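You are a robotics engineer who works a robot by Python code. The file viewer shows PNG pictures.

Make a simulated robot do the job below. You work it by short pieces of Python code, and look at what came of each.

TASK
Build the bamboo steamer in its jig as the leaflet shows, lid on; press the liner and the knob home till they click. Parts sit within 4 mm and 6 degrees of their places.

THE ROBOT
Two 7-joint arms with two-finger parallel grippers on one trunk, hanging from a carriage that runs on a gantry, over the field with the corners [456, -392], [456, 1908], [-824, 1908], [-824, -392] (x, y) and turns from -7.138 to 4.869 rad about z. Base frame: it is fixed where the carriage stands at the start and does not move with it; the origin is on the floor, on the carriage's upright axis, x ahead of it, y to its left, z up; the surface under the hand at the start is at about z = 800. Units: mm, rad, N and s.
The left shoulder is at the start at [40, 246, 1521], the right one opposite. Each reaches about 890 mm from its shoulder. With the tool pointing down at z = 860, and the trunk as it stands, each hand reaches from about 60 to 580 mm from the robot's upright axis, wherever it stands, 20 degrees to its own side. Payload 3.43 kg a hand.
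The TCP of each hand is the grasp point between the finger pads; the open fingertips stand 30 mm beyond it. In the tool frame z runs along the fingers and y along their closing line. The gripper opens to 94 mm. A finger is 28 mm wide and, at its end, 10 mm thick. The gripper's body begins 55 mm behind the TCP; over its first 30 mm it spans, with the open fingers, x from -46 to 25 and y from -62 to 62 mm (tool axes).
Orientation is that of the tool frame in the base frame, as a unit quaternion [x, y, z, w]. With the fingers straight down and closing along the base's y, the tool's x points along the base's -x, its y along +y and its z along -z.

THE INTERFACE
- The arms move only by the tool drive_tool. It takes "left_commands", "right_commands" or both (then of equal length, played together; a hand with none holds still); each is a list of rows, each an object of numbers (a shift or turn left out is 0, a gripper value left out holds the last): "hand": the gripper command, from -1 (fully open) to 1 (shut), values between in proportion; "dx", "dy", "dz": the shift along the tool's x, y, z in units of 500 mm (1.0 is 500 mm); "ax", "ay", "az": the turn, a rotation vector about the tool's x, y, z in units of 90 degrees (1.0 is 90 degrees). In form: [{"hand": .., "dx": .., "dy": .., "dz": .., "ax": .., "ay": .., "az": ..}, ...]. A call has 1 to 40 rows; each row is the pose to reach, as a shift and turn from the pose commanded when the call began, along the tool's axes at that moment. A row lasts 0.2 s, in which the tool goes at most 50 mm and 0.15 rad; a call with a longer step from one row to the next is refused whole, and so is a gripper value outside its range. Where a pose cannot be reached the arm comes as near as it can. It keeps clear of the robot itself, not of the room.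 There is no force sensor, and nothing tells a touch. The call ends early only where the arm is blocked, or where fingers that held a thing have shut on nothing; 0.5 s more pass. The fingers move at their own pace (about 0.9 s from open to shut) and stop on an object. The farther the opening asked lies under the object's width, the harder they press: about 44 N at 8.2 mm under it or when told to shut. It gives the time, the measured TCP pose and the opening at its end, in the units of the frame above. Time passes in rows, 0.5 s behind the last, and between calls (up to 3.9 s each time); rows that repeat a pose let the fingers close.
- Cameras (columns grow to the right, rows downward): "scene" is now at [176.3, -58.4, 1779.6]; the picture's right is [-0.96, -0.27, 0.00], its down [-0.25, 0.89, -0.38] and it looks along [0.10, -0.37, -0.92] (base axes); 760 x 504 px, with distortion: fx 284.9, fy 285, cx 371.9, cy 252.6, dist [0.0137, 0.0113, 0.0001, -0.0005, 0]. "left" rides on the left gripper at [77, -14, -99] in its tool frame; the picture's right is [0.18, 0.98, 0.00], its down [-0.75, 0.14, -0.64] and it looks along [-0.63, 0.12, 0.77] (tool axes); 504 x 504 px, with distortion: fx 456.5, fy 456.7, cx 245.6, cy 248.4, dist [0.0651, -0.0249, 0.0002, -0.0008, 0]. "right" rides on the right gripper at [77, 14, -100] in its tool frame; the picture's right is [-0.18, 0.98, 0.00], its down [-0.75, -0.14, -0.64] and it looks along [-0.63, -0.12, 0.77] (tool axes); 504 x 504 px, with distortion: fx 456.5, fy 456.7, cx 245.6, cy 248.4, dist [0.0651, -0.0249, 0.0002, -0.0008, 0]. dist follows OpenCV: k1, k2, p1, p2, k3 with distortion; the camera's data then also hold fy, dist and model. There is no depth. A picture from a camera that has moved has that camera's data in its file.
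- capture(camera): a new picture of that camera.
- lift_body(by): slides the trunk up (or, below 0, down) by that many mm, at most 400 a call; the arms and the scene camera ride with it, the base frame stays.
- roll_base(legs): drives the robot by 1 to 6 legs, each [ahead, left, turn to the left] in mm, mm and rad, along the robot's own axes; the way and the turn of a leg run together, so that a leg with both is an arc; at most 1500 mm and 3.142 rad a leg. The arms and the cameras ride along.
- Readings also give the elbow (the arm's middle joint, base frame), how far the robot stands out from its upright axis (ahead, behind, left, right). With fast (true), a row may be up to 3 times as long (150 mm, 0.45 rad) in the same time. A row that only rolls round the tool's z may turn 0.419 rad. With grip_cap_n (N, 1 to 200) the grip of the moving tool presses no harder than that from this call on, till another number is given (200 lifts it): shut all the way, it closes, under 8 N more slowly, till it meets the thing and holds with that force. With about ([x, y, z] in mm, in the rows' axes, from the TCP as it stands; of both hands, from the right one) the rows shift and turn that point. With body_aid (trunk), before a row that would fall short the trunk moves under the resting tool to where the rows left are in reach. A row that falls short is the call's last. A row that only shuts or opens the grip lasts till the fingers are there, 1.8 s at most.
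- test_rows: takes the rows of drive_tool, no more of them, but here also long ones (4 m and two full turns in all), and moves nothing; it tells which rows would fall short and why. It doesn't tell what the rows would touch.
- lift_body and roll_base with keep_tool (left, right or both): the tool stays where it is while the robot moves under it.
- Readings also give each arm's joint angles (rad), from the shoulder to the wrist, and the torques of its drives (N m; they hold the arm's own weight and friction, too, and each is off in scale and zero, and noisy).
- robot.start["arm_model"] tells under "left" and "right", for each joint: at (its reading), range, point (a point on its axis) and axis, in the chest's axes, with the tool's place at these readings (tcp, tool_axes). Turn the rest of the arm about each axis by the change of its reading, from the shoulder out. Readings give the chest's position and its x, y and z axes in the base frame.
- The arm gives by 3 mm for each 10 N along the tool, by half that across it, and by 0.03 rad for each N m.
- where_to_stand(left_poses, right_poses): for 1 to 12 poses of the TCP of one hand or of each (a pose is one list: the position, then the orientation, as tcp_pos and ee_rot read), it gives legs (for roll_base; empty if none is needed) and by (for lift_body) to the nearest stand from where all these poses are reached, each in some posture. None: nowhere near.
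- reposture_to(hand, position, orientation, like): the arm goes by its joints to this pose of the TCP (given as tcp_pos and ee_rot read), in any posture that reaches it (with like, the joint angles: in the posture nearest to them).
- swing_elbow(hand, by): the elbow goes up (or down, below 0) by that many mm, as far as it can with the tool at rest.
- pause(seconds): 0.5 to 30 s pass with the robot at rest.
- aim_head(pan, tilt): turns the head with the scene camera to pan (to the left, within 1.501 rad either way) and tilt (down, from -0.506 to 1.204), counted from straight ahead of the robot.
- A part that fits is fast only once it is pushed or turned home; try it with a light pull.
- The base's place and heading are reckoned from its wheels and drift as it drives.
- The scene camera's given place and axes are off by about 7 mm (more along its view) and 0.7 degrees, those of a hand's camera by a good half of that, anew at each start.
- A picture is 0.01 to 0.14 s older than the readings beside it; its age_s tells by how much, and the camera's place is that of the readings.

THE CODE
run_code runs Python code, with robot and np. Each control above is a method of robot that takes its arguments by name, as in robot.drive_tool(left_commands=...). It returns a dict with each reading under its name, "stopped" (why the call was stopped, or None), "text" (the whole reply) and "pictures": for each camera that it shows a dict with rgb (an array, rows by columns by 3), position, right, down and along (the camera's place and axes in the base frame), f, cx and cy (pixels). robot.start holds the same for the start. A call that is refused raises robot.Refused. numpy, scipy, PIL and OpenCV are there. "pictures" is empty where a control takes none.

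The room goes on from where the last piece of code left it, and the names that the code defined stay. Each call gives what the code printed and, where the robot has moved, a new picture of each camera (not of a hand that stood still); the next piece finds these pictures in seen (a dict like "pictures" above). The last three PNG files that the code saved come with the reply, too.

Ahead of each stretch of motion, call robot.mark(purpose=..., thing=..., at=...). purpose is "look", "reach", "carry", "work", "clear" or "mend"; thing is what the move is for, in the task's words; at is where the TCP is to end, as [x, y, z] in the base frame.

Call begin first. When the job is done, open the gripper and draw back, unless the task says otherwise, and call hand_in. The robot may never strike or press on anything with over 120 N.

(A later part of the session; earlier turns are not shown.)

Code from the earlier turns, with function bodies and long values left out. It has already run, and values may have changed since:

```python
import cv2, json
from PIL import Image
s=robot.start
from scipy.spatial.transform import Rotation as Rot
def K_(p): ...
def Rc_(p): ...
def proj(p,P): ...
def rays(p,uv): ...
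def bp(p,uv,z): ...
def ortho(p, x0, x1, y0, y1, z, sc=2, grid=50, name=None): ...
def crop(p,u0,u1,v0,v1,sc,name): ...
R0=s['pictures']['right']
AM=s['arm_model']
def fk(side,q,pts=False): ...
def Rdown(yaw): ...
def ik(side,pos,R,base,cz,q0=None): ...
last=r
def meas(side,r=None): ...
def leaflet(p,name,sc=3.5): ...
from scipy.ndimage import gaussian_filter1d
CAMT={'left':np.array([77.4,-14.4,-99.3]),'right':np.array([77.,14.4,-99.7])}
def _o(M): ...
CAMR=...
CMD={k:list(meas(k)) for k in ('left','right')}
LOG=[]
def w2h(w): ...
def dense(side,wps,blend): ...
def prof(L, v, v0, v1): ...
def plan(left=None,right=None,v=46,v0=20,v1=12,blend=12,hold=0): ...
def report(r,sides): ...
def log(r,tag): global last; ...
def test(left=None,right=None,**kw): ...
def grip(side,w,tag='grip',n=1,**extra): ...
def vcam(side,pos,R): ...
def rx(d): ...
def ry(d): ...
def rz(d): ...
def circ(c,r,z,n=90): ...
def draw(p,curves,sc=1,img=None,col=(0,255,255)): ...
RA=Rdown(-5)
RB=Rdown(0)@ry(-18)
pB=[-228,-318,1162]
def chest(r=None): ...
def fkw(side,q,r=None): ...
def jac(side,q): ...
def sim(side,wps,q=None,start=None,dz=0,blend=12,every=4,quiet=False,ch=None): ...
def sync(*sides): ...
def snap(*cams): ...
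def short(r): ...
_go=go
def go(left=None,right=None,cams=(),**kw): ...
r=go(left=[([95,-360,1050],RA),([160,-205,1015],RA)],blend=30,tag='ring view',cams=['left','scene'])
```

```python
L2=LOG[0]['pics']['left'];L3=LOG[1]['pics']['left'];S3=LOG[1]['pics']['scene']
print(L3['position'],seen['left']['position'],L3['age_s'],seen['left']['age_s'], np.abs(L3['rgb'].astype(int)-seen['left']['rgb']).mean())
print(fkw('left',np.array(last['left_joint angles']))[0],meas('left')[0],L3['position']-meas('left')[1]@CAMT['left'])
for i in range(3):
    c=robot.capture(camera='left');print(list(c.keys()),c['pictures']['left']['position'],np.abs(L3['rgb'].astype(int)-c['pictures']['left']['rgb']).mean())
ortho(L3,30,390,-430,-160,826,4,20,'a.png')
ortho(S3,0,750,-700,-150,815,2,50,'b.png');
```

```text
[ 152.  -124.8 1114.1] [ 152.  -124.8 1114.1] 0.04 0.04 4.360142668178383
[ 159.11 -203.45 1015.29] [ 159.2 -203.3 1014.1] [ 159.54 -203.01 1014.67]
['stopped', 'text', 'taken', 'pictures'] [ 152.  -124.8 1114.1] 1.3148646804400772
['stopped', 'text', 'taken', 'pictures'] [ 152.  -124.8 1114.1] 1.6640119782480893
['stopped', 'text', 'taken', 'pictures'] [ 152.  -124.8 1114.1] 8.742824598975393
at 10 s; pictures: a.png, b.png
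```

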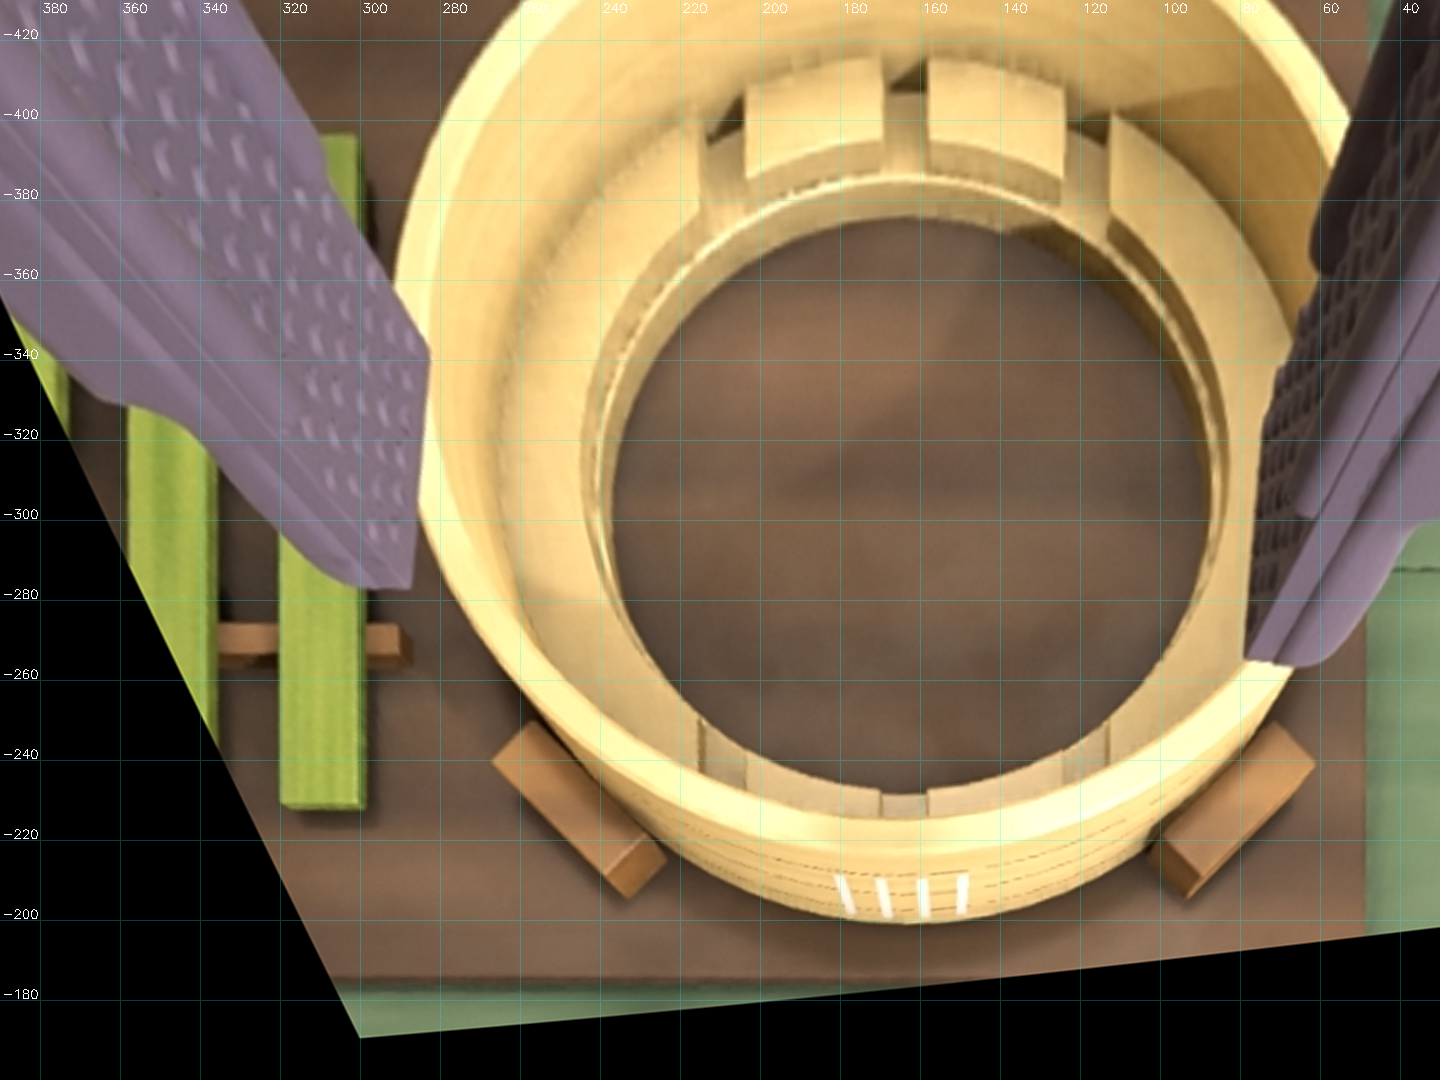

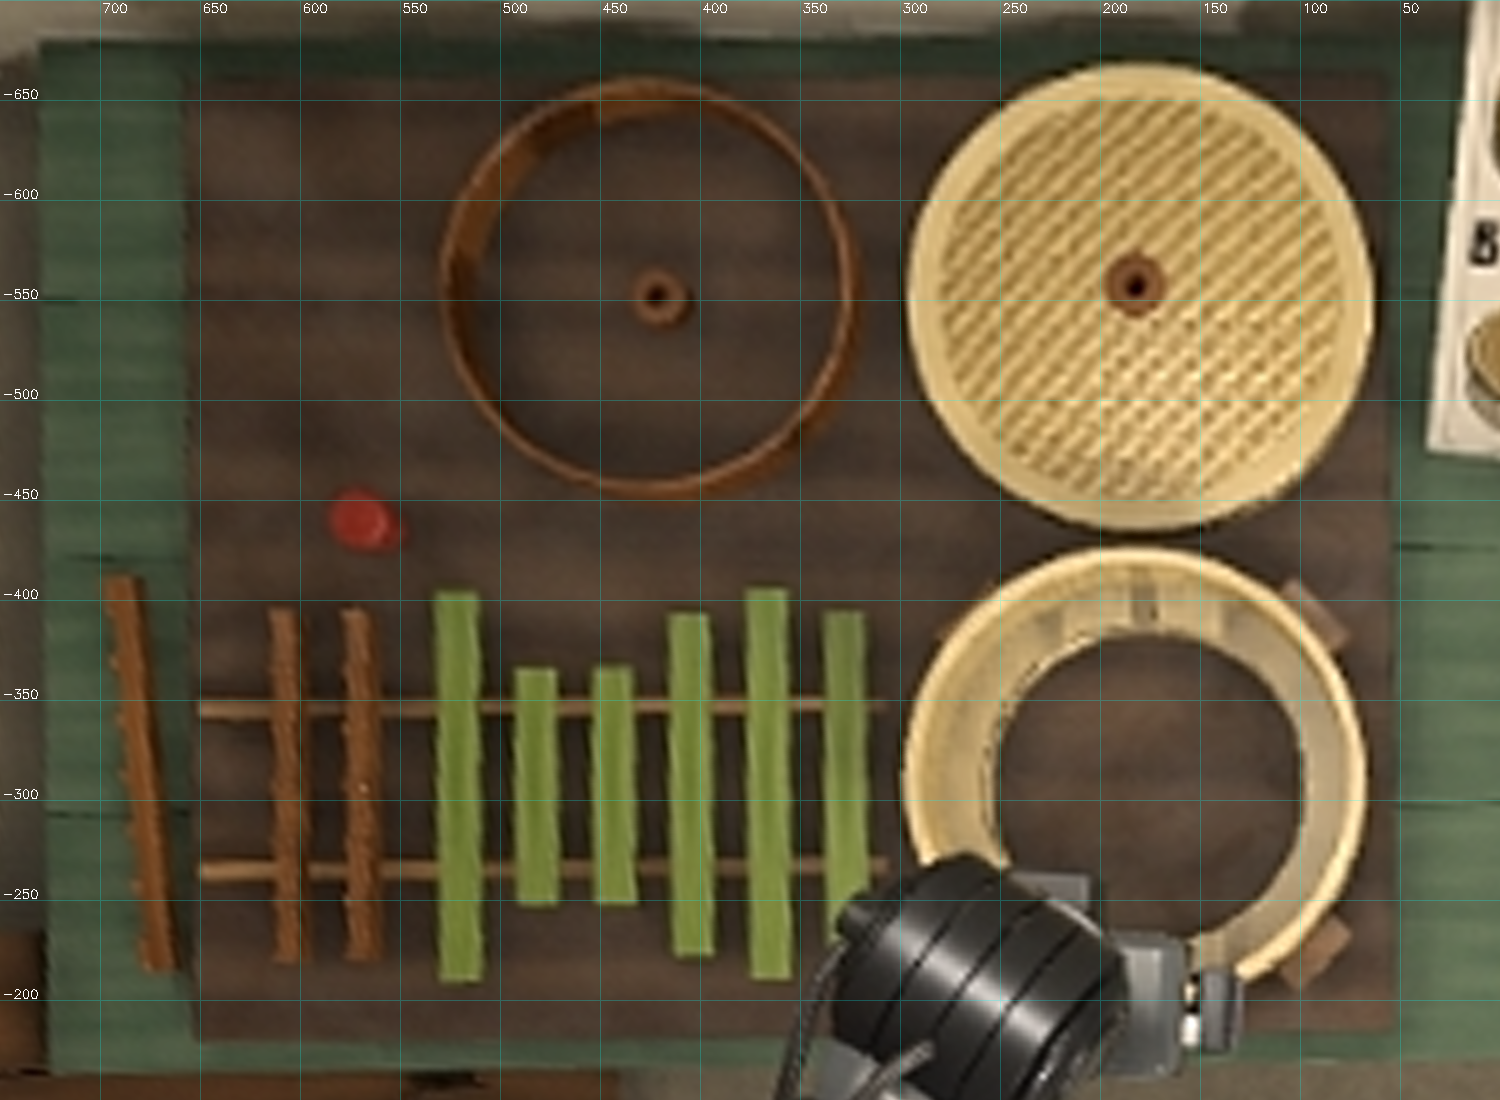

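```python
qb=sim('left',[([360,-205,1015],RA),([590,-225,1015],Rdown(-3))],every=4)
robot.mark(purpose='reach',thing='the long bearer',at=[590,-225,1015])
go(left=[([360,-205,1015],RA)],tag='slats view',cams=['left'],v1=20)
go(left=[([590,-225,1015],Rdown(-3))],tag='bearer view',cams=['left','scene'],v1=20)
L4=LOG[-2]['pics']['left'];L5=LOG[-1]['pics']['left']
crop(L4,0,504,0,360,3,'a.png');crop(L5,0,504,0,360,3,'b.png')
```

```text
[ 160. -205. 1015.] [-0.41  0.32 -0.61  2.15  0.1  -1.64  0.52] margin 0.36 j4 elbow [ 388.   76. 1212.]
[ 240. -205. 1015.] [-0.61  0.2  -0.27  2.22  0.1  -1.59  0.16] margin 0.29 j4 elbow [ 358.  137. 1231.]
[ 320. -205. 1015.] [-0.66 -0.08  0.1   2.23  0.08 -1.57 -0.26] margin 0.28 j4 elbow [ 278.  154. 1235.]
[ 400. -209. 1015.] [-0.5  -0.27  0.45  2.18  0.06 -1.62 -0.64] margin 0.13 j2 elbow [ 223.  108. 1219.]
[ 480. -215. 1015.] [-0.29 -0.26  0.74  2.07  0.07 -1.68 -0.88] margin 0.14 j2 elbow [ 230.   46. 1197.]
[ 560. -222. 1015.] [-0.12 -0.15  0.93  1.91  0.06 -1.72 -1.03] margin 0.25 j2 elbow [ 271.   -5. 1184.]
[ 590. -225. 1015.] [-0.07 -0.09  0.98  1.84  0.06 -1.72 -1.07] margin 0.29 j6 elbow [ 291.  -21. 1182.]
  worst margin 0.12 err 0.0 [-0.07 -0.09  0.98  1.84  0.06 -1.72 -1.07]
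left tcp [ 361.4 -203.5 1013.1] err [ 1.4  1.5 -1.9] rot err deg [ 0.24 -0.09  0.06] w 93.9 
   q [-0.602, -0.195, 0.283, 2.215, 0.066, -1.588, -0.469] tau [-1.91, -0.46, -0.53, 6.77, -0.42, -0.04, -0.04] elbow [242.2, 137.7, 1229.6]
t 11.5 chest [51.2, 17.4, 1522.0] stopped None
LOG 2 slats view []
left tcp [ 592.  -224.1 1013.9] err [ 2.   0.9 -1.1] rot err deg [ 0.07 -0.25 -0.08] w 93.9 
   q [-0.108, -0.058, 0.899, 1.829, 0.304, -1.721, -1.229] tau [2.72, 7.32, -0.1, 6.64, -0.46, -0.03, 0.01] elbow [301.9, -11.5, 1181.5]
t 13.8 chest [51.5, 18.1, 1521.7] stopped None
LOG 3 bearer view []
at 14 s; pictures: scene, left, a.png, b.png
```

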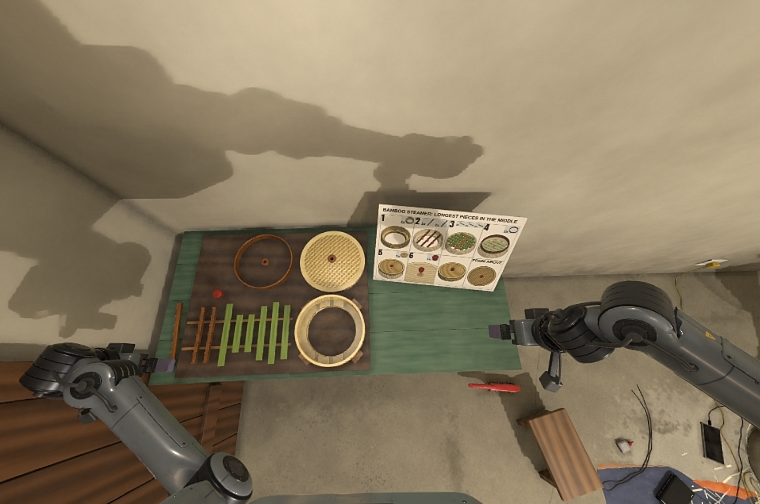

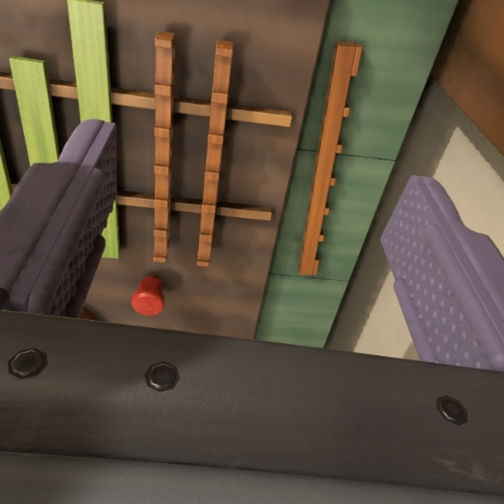

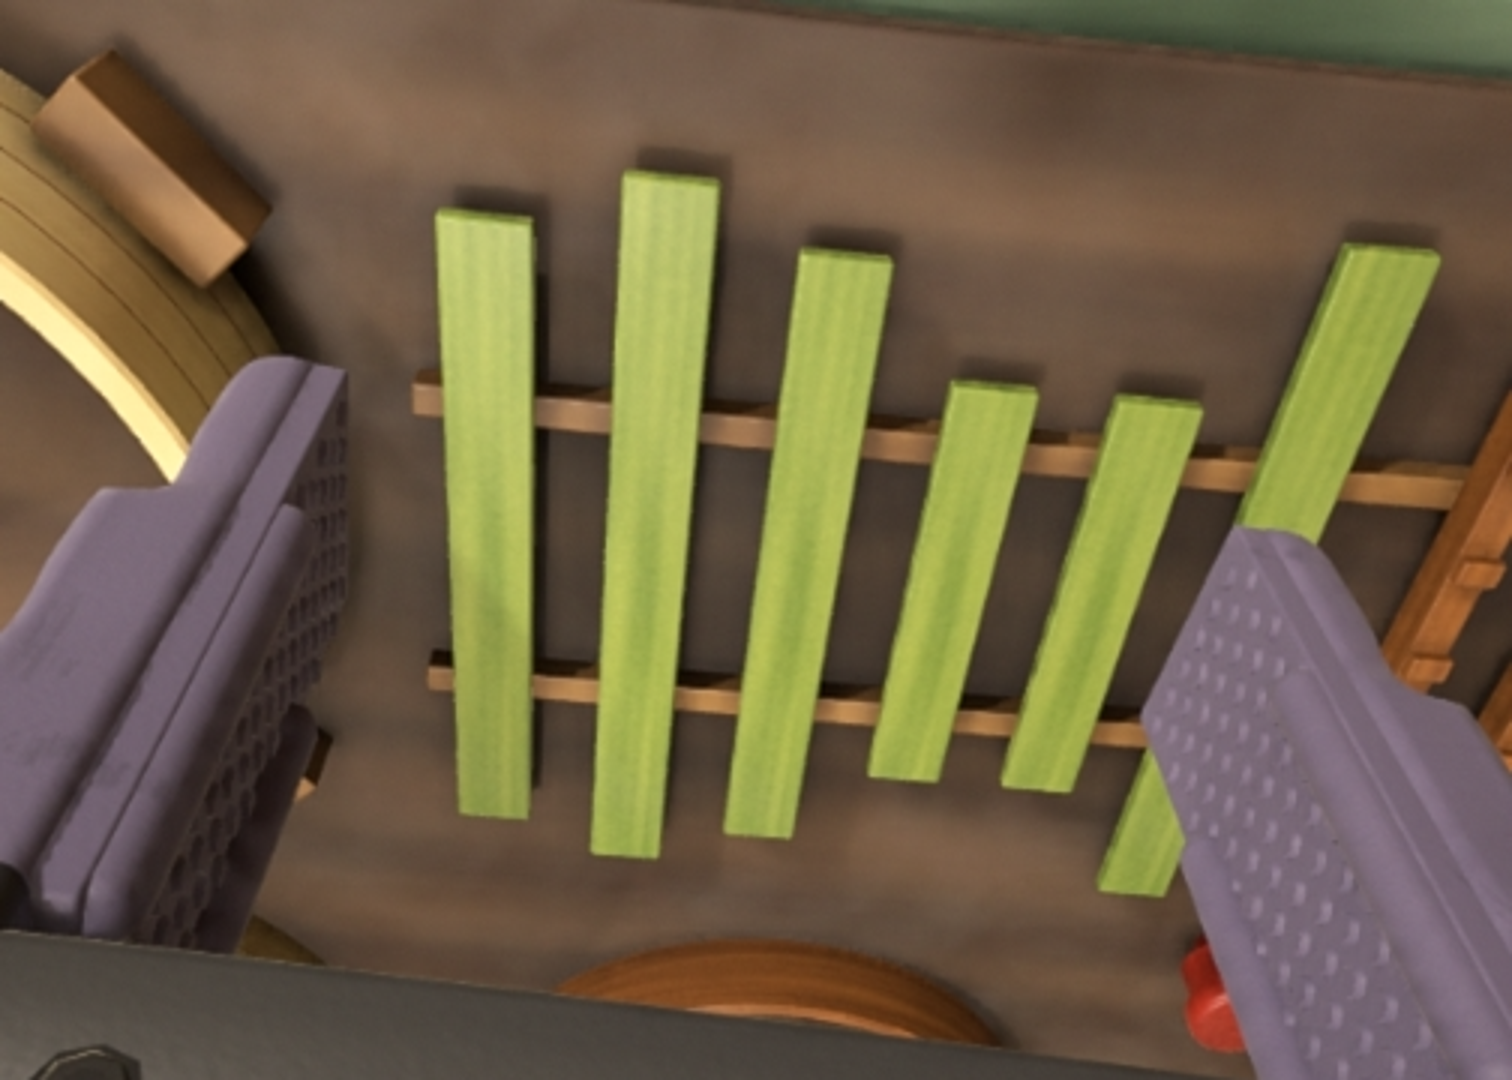

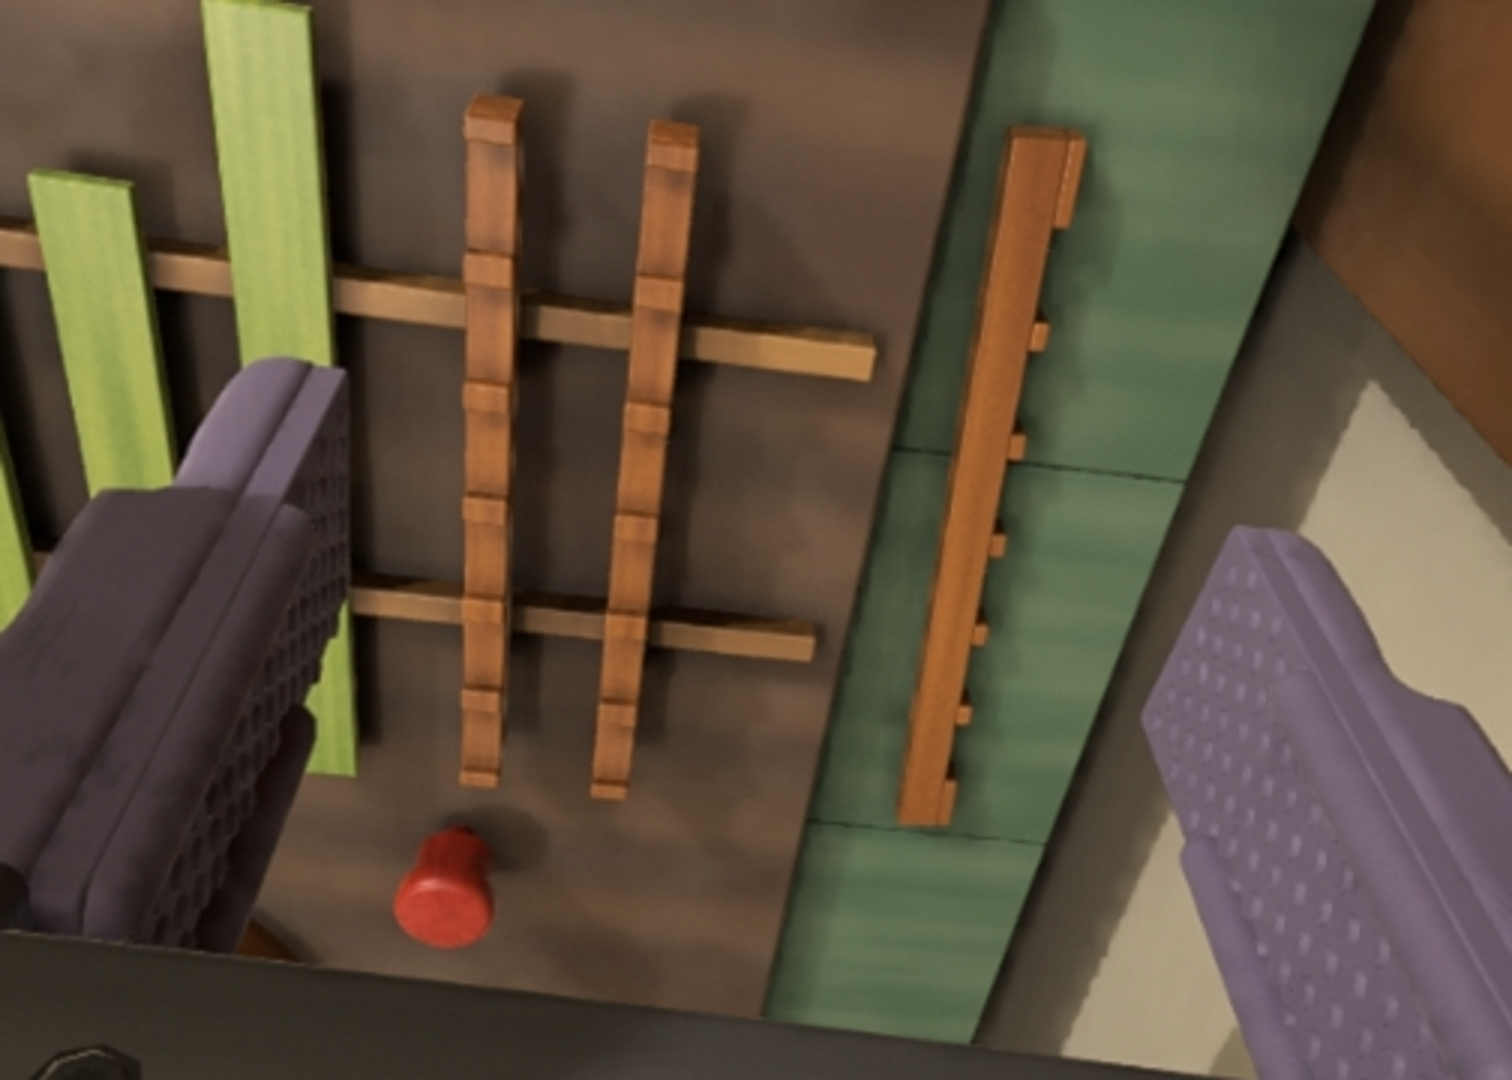

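```python
for i,e in enumerate(LOG):
    r_=e['r'];t,R=meas('left',r_);a,b,_=fkw('left',np.array(r_['left_joint angles']),r_);p=e['pics']['left'];Rcam=Rc_(p)@CAMR['left'].T
    print(i,t,'fk',a-t,np.degrees(Rot.from_matrix(b@R.T).as_rotvec()),'cam',p['position']-Rcam@CAMT['left']-t,np.degrees(Rot.from_matrix(Rcam@R.T).as_rotvec()))
def gridcrop(p,u0,u1,v0,v1,sc,name=None,step=10,gain=1,curves=(),pts=()):
    im=p['rgb'] if isinstance(p,dict) else p
    o=cv2.resize(im[v0:v1,u0:u1],None,fx=sc,fy=sc,interpolation=cv2.INTER_CUBIC);o=np.ascontiguousarray(np.clip(o*float(gain),0,255).astype(np.uint8))
    for u in range(int(np.ceil(u0/step))*step,u1,step):
        X=int((u-u0+.5)*sc);cv2.line(o,(X,0),(X,6),(255,255,255),1);cv2.putText(o,str(u),(X-12,18),0,.38,(255,255,255),1)
        for v in range(int(np.ceil(v0/step))*step,v1,step): cv2.circle(o,(X,int((v-v0+.5)*sc)),1,(0,255,255),-1)
    for v in range(int(np.ceil(v0/step))*step,v1,step):
        Y=int((v-v0+.5)*sc);cv2.putText(o,str(v),(2,Y+4),0,.38,(255,255,255),1)
    for c in curves:
        uv=(proj(p,c)-[u0,v0]+.5)*sc-.5;ok=np.abs(uv).max(1)<8000
        if ok.sum()>1: cv2.polylines(o,[(uv[ok]*16).astype(np.int32)],False,(0,120,255),1,cv2.LINE_AA,4)
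    for q in pts:
        uv=(np.array(q)-[u0,v0]+.5)*sc-.5;cv2.circle(o,(int(uv[0]),int(uv[1])),2,(255,0,0),-1)
    if name: Image.fromarray(o).save(name)
    return o
Image.fromarray(np.hstack([gridcrop(L4,60,135,110,250,9,gain=1.5),gridcrop(L3,60,135,110,250,9,gain=1.)])).save('a.png')
Image.fromarray(np.hstack([gridcrop(L5,372,452,165,305,9,gain=1.5),gridcrop(L4,372,452,165,305,9,gain=1.3)])).save('b.png')
ortho(L5,460,740,-480,-190,815,4.5,20,'c.png');
```

```text
0 [  46.6 -408.5 1136.6] fk [ 0.81 -0.11  0.29] [-0.01 -0.13  0.06] cam [ 0.27 -0.47 -1.26] [-0.03  0.    0.07]
1 [ 159.2 -203.3 1014.1] fk [-0.09 -0.15  1.19] [0.03 0.06 0.09] cam [0.67 0.38 0.53] [ 0.03 -0.03  0.21]
2 [ 361.4 -203.5 1013.1] fk [ 0.42 -0.46  0.85] [-0.07 -0.07  0.07] cam [ 0.85 -0.26 -0.78] [-0.02 -0.04  0.12]
3 [ 592.  -224.1 1013.9] fk [0.14 1.15 0.16] [0.01 0.01 0.03] cam [-0.42 -0.07  0.22] [ 0.1  -0.07 -0.06]
at 14 s; pictures: a.png, b.png, c.png
```

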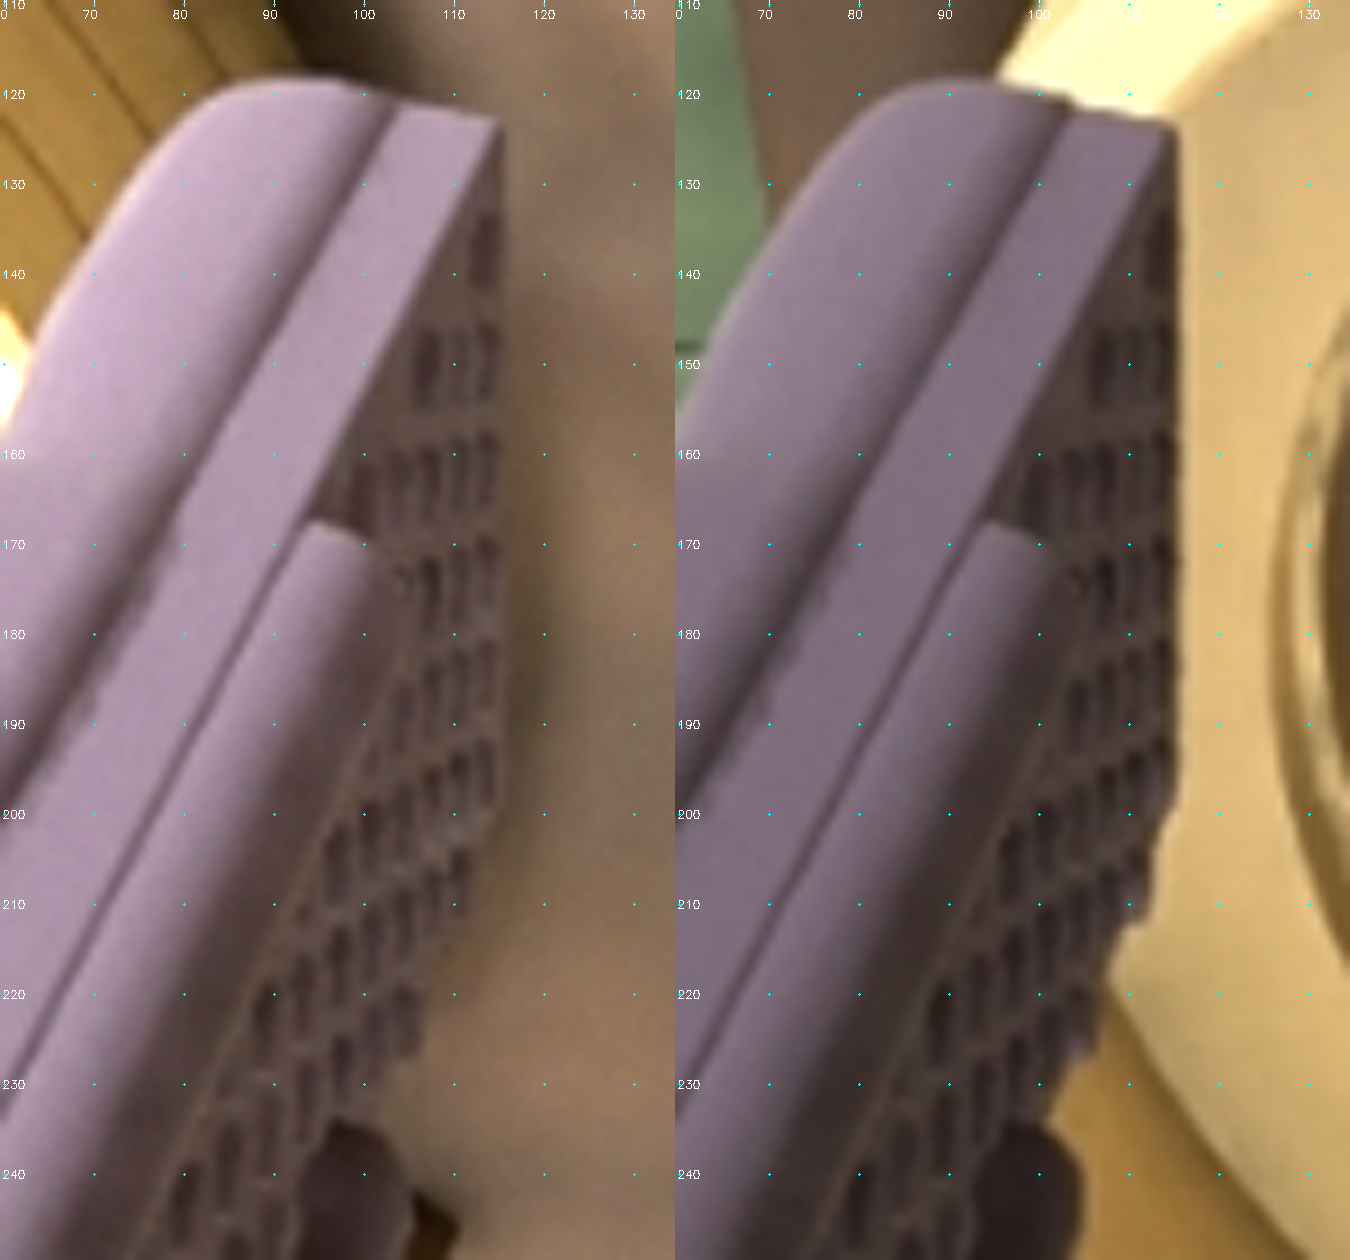

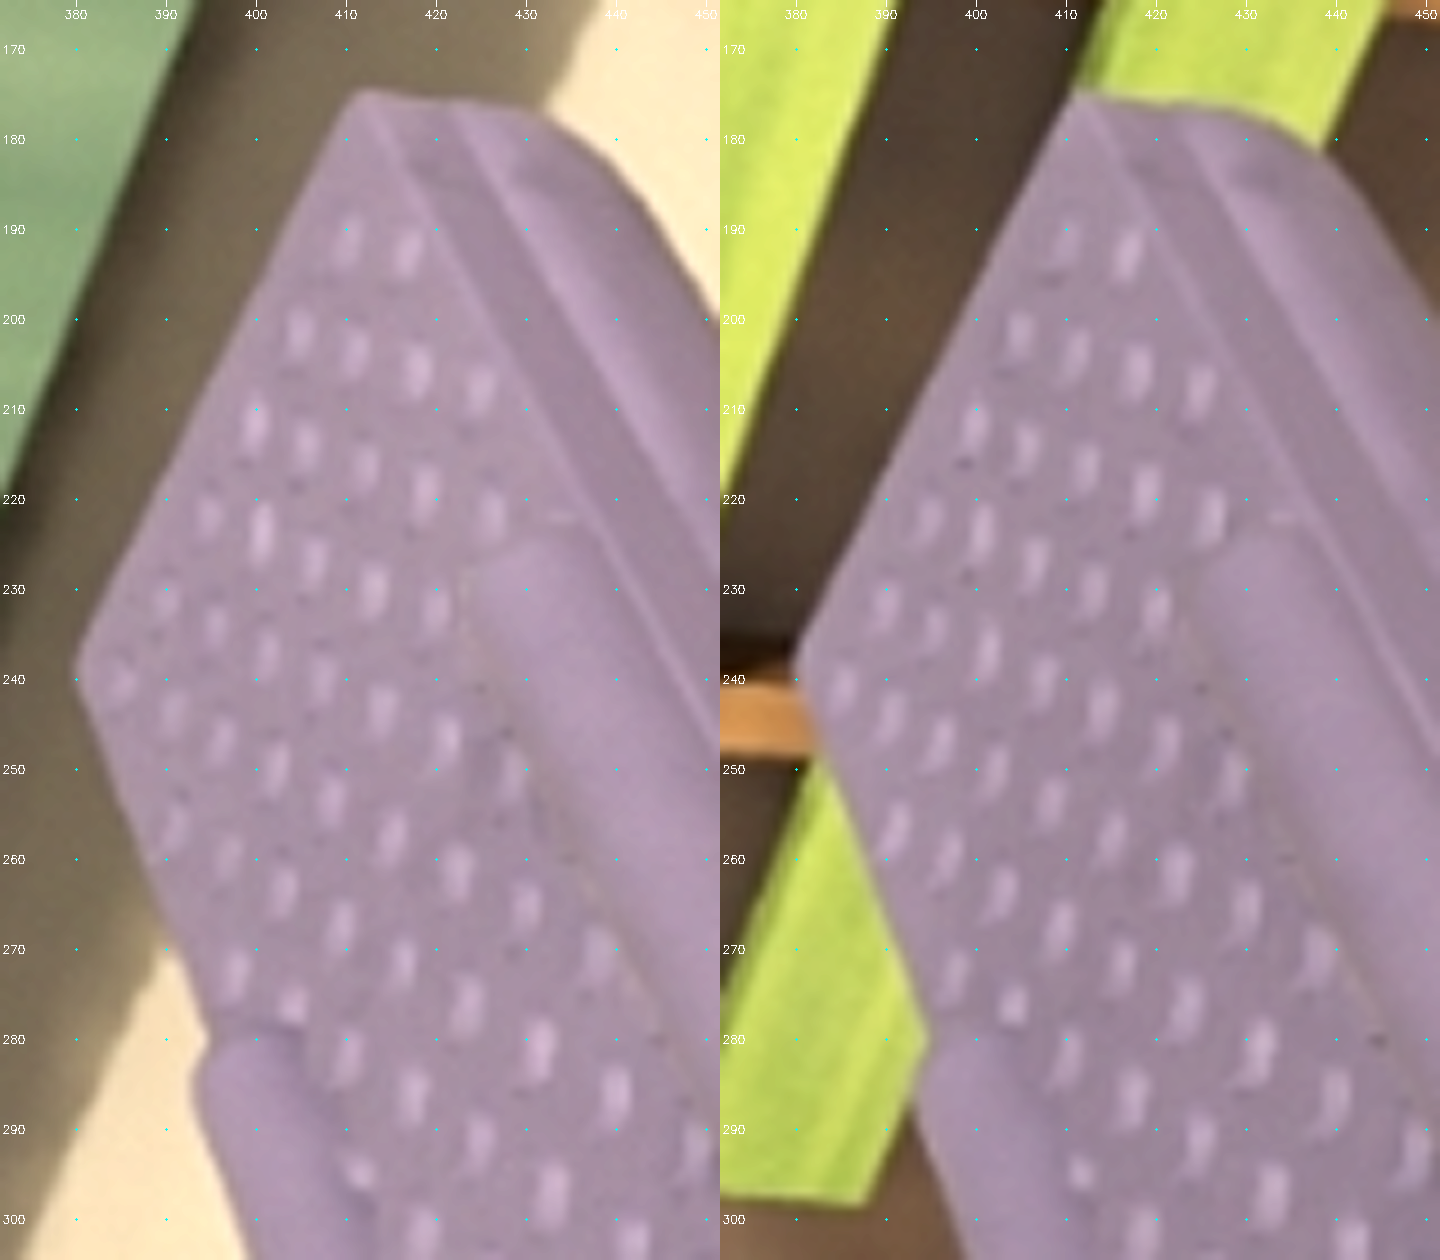

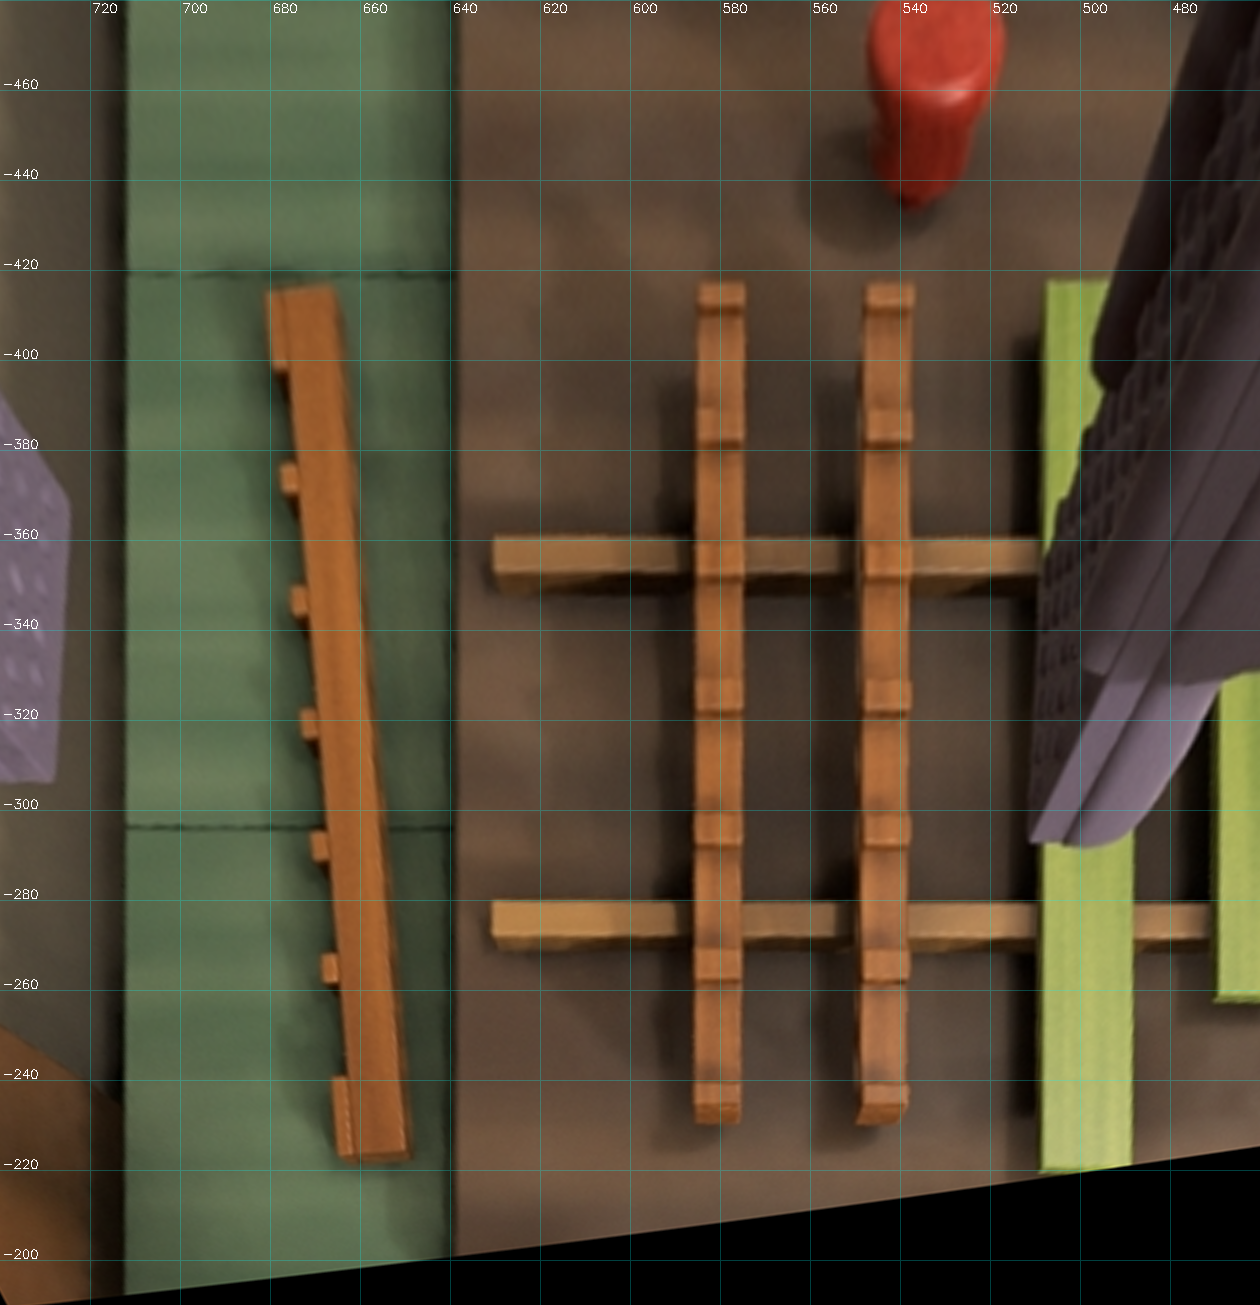

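```python
from scipy.ndimage import map_coordinates
PAR={};PRI={}
def par(n,v,sig=None):
    if n not in PAR: PAR[n]=float(v)
    PRI[n]=(float(v),sig if sig else 30.)
for sd in ('left','right'):
    for a in 'xyz': par(sd+'_t'+a,0,3.);par(sd+'_r'+a,0,.35)
VIEW={}
FKB={'left':np.zeros(3),'right':np.zeros(3)}
def tcp_est(side,r,p=None):
    t,R=meas(side,r);a,b,_=fkw(side,np.array(r[side+'_joint angles']),r);T=[t,a-FKB[side]];Q=[R,_o(b.T)]
    if p is not None:
        Rm=Rc_(p)@CAMR[side].T;T.append(p['position']-Rm@CAMT[side]);Q.append(Rm)
    return np.mean(T,0),Rot.from_matrix(np.array(Q)).mean().as_matrix()
def addview(n,side,p,r,st=.4,sr=.06):
    t,R=tcp_est(side,r,p);VIEW[n]=dict(side=side,p=p,t=t,R=R,img=cv2.GaussianBlur(p['rgb'].astype(np.float32),(0,0),.6),w=r[side+'_width'])
    for a in 'xyz': par(n+'_t'+a,0,st);par(n+'_r'+a,0,sr)
def v3(P,n): return np.array([P[n+a] for a in 'xyz'])
def rv(P,n): return cv2.Rodrigues(np.radians(v3(P,n)))[0]
def tool(n,P=None):
    P=P or PAR;V=VIEW[n];return V['t']+v3(P,n+'_t'),rv(P,n+'_r')@V['R']
def cam(n,P=None):
    P=P or PAR
    if n in ('left','right'): sd=n;t=np.zeros(3);R=np.eye(3);p=dict(L4 if n=='left' else R0)
    else: V=VIEW[n];sd=V['side'];t,R=tool(n,P);p=dict(V['p'])
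    M=R@rv(P,sd+'_r')@CAMR[sd];p.update(position=t+R@(CAMT[sd]+v3(P,sd+'_t')),right=M[:,0],down=M[:,1],along=M[:,2],M=M);return p
_Rc=Rc_
def Rc_(p):
    if 'M' in p: return p['M']
    M=np.array([p['right'],p['down'],p['along']],float).T
    u,_,vt=np.linalg.svd(M); return u@vt
MASK={}
m=np.zeros((504,504),np.uint8)
cv2.fillPoly(m,[np.array([[0,208],[32,162],[56,161],[80,119],[116,121],[116,200],[105,240],[80,318],[420,362],[394,290],[379,239],[411,173],[437,177],[463,226],[490,234],[504,255],[504,504],[0,504]])],1);MASK['left']=cv2.dilate(m,np.ones((9,9)))
m=np.zeros((504,504),np.uint8)
cv2.fillPoly(m,[np.array([[0,280],[24,238],[47,228],[74,179],[101,175],[131,241],[119,290],[96,376],[456,335],[420,245],[404,200],[406,122],[440,117],[472,162],[504,165],[504,504],[0,504]])],1);MASK['right']=cv2.dilate(m,np.ones((9,9)))
EDG={};PTS={};OBS={}
def edge(view,name,fn,sig=.3,mask=True): EDG[(view,name)]=(fn,sig,mask);OBS.pop((view,name),None)
def point(view,name,fn,uv,sig=.6): PTS[(view,name)]=(fn,np.array(uv,float),sig)
def seg(a,b,n=14,t0=.08,t1=.92): a=np.array(a,float);b=np.array(b,float);return a+np.linspace(t0,t1,n)[:,None]*(b-a)
def arc(cx,cy,r,z,a0,a1,n=None):
    a=np.radians(np.linspace(a0,a1,n or max(8,int(abs(a1-a0)/4))));return np.c_[cx+r*np.cos(a),cy+r*np.sin(a),np.full(len(a),z)]
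def findedge(img,uv,rad,thr=3):
    tg=np.gradient(uv,axis=0);tg/=np.linalg.norm(tg,axis=1)[:,None]+1e-9;nn=np.c_[-tg[:,1],tg[:,0]]
    o=np.arange(-rad-.5,rad+.51,.25);pr=0
    for k in (-1,0,1):
        X=uv[:,None,:]+o[None,:,None]*nn[:,None,:]+.8*k*tg[:,None,:]
        pr=pr+np.stack([map_coordinates(img[...,c],[X[...,1],X[...,0]],order=1,mode='nearest') for c in range(3)],-1)/3
    g=np.linalg.norm(gaussian_filter1d(pr,2,axis=1,order=1,mode='nearest'),axis=2)*4
    i=g[:,1:-1].argmax(1)+1;ar=np.arange(len(uv));a,b,c=g[ar,i-1],g[ar,i],g[ar,i+1]
    off=o[i]+.25*np.clip(.5*(a-c)/(a-2*b+c-1e-9),-1,1);ok=(b>thr)&(np.abs(off)<rad-.4)
    return uv+off[:,None]*nn,nn,ok
def measure(rad=3,views=None,names=None):
    C={}
    for (v,n),(fn,sig,mk) in EDG.items():
        if views and v not in views: continue
        if names and not any(n.startswith(x) for x in names): continue
        c=C.setdefault(v,cam(v));uv=proj(c,fn(PAR));ins=(uv.min(1)>3)&(uv.max(1)<500)
        if ins.sum()<2: OBS.pop((v,n),None);continue
        m_,nn,ok=findedge(VIEW[v]['img'],uv,rad);ok&=ins
        if mk is not False:
            M_=VIEW[v].get('mask',MASK[VIEW[v]['side']]);ii=np.clip(uv.round().astype(int),0,503);ok&=M_[ii[:,1],ii[:,0]]==0
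        if ok.sum()>=2: OBS[(v,n)]=(m_[ok],nn[ok],ok)
        else: OBS.pop((v,n),None)
class Tr(dict):
    def __getitem__(s_,k): s_.used.add(k);return dict.__getitem__(s_,k)
def blocks(views=None):
    B=[]
    for (v,n),(m_,nn,ok) in OBS.items():
        if (v,n) not in EDG or (views and v not in views): continue
        fn,sig,_=EDG[(v,n)];B.append((v,n,(lambda P,c,fn=fn,m_=m_,nn=nn,ok=ok:((proj(c,fn(P)[ok])-m_)*nn).sum(1)),sig*np.sqrt(max(ok.sum()/3,1)),.6))
    for (v,n),(fn,uv,sig) in PTS.items():
        if views and v not in views: continue
        B.append((v,n,(lambda P,c,fn=fn,uv=uv:(proj(c,fn(P))-uv).ravel()),sig,3*sig))
    return B
SIG={}
def solve(free=None,views=None,it=6,verbose=True,th=.5):
    names=[n for n in PAR if free is None or any(n.startswith(f) for f in free)];ix={n:i for i,n in enumerate(names)};B=blocks(views)
    for _ in range(it):
        H=np.diag([1/PRI[n][1]**2 for n in names]);g=np.array([(PAR[n]-PRI[n][0])/PRI[n][1]**2 for n in names]);CC={};res={}
        for v,n,f,sg,hub in B:
            if v not in CC:
                T_=Tr(PAR);T_.used=set();c=cam(v,T_);d={}
                for k in T_.used:
                    if k in ix: P2=dict(PAR);P2[k]+=1e-3;d[k]=cam(v,P2)
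                CC[v]=(c,d)
            c,d=CC[v];T_=Tr(PAR);T_.used=set();e=f(T_,c);res[(v,n)]=e;ks=[k for k in T_.used|set(d) if k in ix]
            if not ks: continue
            J=[]
            for k in ks:
                old=PAR[k];PAR[k]=old+1e-3;J.append((f(PAR,d.get(k,c))-e)/1e-3);PAR[k]=old
            J=np.array(J).T;w=1/sg**2/np.sqrt(1+(e/hub)**2) if _<2 else 1/sg**2/(1+(e/hub)**2);ii=[ix[k] for k in ks]
            H[np.ix_(ii,ii)]+=J.T@(w[:,None]*J);g[ii]+=J.T@(w*e)
        dx=-np.linalg.solve(H,g)
        for n in names: PAR[n]+=dx[ix[n]]
    sg=np.sqrt(np.diag(np.linalg.inv(H)));SIG.update({n:sg[ix[n]] for n in names})
    if verbose:
        al=np.concatenate(list(res.values()));print('median abs',np.median(abs(al)).round(2),'n',len(al),'bad:',[(k[0],k[1],round(float(np.median(abs(e))),1)) for k,e in res.items() if np.median(abs(e))>th])
def show(*pre): print('  '.join('%s=%.2f(%.2f)'%(n,PAR[n],SIG.get(n,0)) for n in PAR if any(n.startswith(x) for x in pre)))
def overlay(v,box,sc,name=None,curves=None,gain=1):
    return gridcrop(cam(v),*box,sc,name,step=20,gain=gain,curves=[f(PAR) for (vv,n),(f,_,_) in EDG.items() if vv==v] if curves is None else curves,pts=[q for (vv,n),o in OBS.items() if vv==v and curves is None for q in o[0]])
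addview('L2','left',L2,LOG[0]['r']);addview('L3','left',L3,LOG[1]['r']);addview('L4','left',L4,LOG[2]['r']);addview('L5','left',L5,LOG[3]['r'])
addview('R0','right',R0,s,8,.5);PRI['R0_tz']=(0,.6);PRI['R0_rx']=(0,.08);PRI['R0_ry']=(0,.08)
par('fa',13.5,1);par('fd',.3,.4);par('fz',30,.4)
for nm,sx,sy,uv,sg in (('a',1,-1,(115.3,122.8),.5),('b',-1,-1,(115.2,198.5),1.),('c',1,1,(411.3,174.3),.5),('d',-1,1,(379.8,239),.5)):
    point('left','f'+nm,lambda P,sx=sx,sy=sy:[sx*P['fa'],sy*(47+P['fd']),P['fz']],uv,sg)
c3=lambda X,Y:((X+.5)/3-.5,(Y+.5)/3-.5)
c25=lambda X,Y:((X+.5)/2.5-.5,(Y+.5)/2.5-.5)
def loc(P,n,a,b,z):
    t=np.radians(P[n+'_a']);return np.array([P[n+'_x']+a*np.cos(t)-b*np.sin(t),P[n+'_y']+a*np.sin(t)+b*np.cos(t),z])
SLK=dict(s1='m',s2='l',s3='m',s4='s',s5='s',s6='l')
par('sl_w',20);par('sl_z',819);par('sl_l',192);par('sl_m',172);par('sl_s',118)
def sc_(P,n,i,j): return loc(P,n,i*P['sl_w']/2,j*P['sl_'+SLK[n]]/2,P['sl_z'])
for k,n in enumerate(SLK): par(n+'_x',312+38*k);par(n+'_y',-315);par(n+'_a',0,3)
D4=dict(s1=[(436,217),(533,223),(459,814),(528,818)],s2=[(622,176),(719,182),(591,853),(659,857)],s3=[(800,254),(893,260),(724,833),(793,837)],s4=[(951,386),(1039,392),(868,776),(938,781)],s5=[(1116,401),(1204,407),(1002,787),(1071,792)],s6=[(1345,249),(1441,255),(1098,890),(1165,896)])
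IJ=[(-1,1),(1,1),(-1,-1),(1,-1)]
def sp(v,n,k,uv,sg=1.): point(v,n+'c%d'%k,lambda P:sc_(P,n,*IJ[k]),uv,sg)
for n,l in D4.items():
    for k,q in enumerate(l): sp('L4',n,k,c3(*q))
sp('L3','s1',0,c3(1381,311));sp('L3','s1',1,c3(1471,317));sp('L3','s1',2,c3(1154,865))
sp('L5','s5',0,c3(27,176));sp('L5','s5',1,c3(131,186));sp('L5','s6',1,c3(310,9));sp('L5','s6',3,c3(355,775))
sp('R0','s1',2,c25(637,190));sp('R0','s1',3,c25(648,253));sp('R0','s1',0,c25(1220,74));sp('R0','s1',1,c25(1211,146));sp('R0','s2',3,c25(633,367));sp('R0','s2',1,c25(1232,261));sp('R0','s3',3,c25(684,455));sp('R0','s4',3,c25(766,528));sp('R0','s5',3,c25(777,605));sp('R0','s6',3,c25(696,686))
par('rl_x0',290);par('rl_x1',630);par('rl_y0',-275);par('rl_y1',-355);par('rl_w',8);par('rl_z',815);par('W_a',0,1)
def wr(P,x,y,z):
    t=np.radians(P['W_a']);x-=400;y+=315;return np.array([400+x*np.cos(t)-y*np.sin(t),-315+x*np.sin(t)+y*np.cos(t),z])
def rc(P,k,e,j): return wr(P,P['rl_x%d'%e],P['rl_y%d'%k]+j*P['rl_w']/2,P['rl_z'])
for v,k,e,q in (('L4',0,0,c3(413,414)),('L4',1,0,c3(428,688)),('L3',0,0,c3(1260,494)),('L5',0,1,c3(871,380)),('L5',1,1,c3(812,661))):
    point(v,'rl%d%d'%(k,e),lambda P,k=k,e=e:rc(P,k,e,-1),q,.6)
solve(it=8);show('left_','f','sl','rl','s1','s6','W_')
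```

```text
median abs 0.17 n 100 bad: [('L4', 's1c0', 0.7), ('L4', 's1c1', 0.6), ('L4', 's6c0', 0.6), ('L3', 's1c1', 0.6), ('L3', 's1c2', 0.5), ('L5', 's5c0', 0.6), ('L5', 's6c3', 0.6)]
left_tx=1.85(0.77)  left_rx=0.14(0.20)  left_ty=-5.26(0.65)  left_ry=0.25(0.22)  left_tz=-1.21(1.11)  left_rz=-0.11(0.12)  fa=13.66(0.15)  fd=0.27(0.35)  fz=29.97(0.40)  sl_w=19.82(0.25)  sl_z=823.70(1.28)  sl_l=191.61(0.83)  sl_m=168.02(0.75)  sl_s=116.22(0.73)  s1_x=306.39(0.90)  s1_y=-310.62(1.19)  s1_a=0.07(0.20)  s6_x=495.63(0.96)  s6_y=-310.41(1.21)  s6_a=0.05(0.22)  rl_x0=288.41(0.92)  rl_x1=625.47(0.91)  rl_y0=-272.10(12.27)  rl_y1=-351.90(12.29)  rl_w=5.00(24.51)  rl_z=818.35(1.51)  W_a=-0.01(0.11)
at 14 s; pictures: none, as the robot has not moved
```

```python
PAR['rl_w']=8;PAR['rl_y0']=-270.6;PAR['rl_y1']=-350.4
par('mat_x0',40);par('mat_x1',636);par('mat_y0',-186);par('mat_y1',-660);par('mat_z',803);par('tb_x',712);par('tb_z',800)
ortho(cam('L3'),30,300,-440,-170,818,5,20,'a.png')
gridcrop(L3,140,320,230,310,8,'b.png');gridcrop(L3,150,350,55,135,7.5,'c.png');
```

```text
at 14 s; pictures: a.png, b.png, c.png
```

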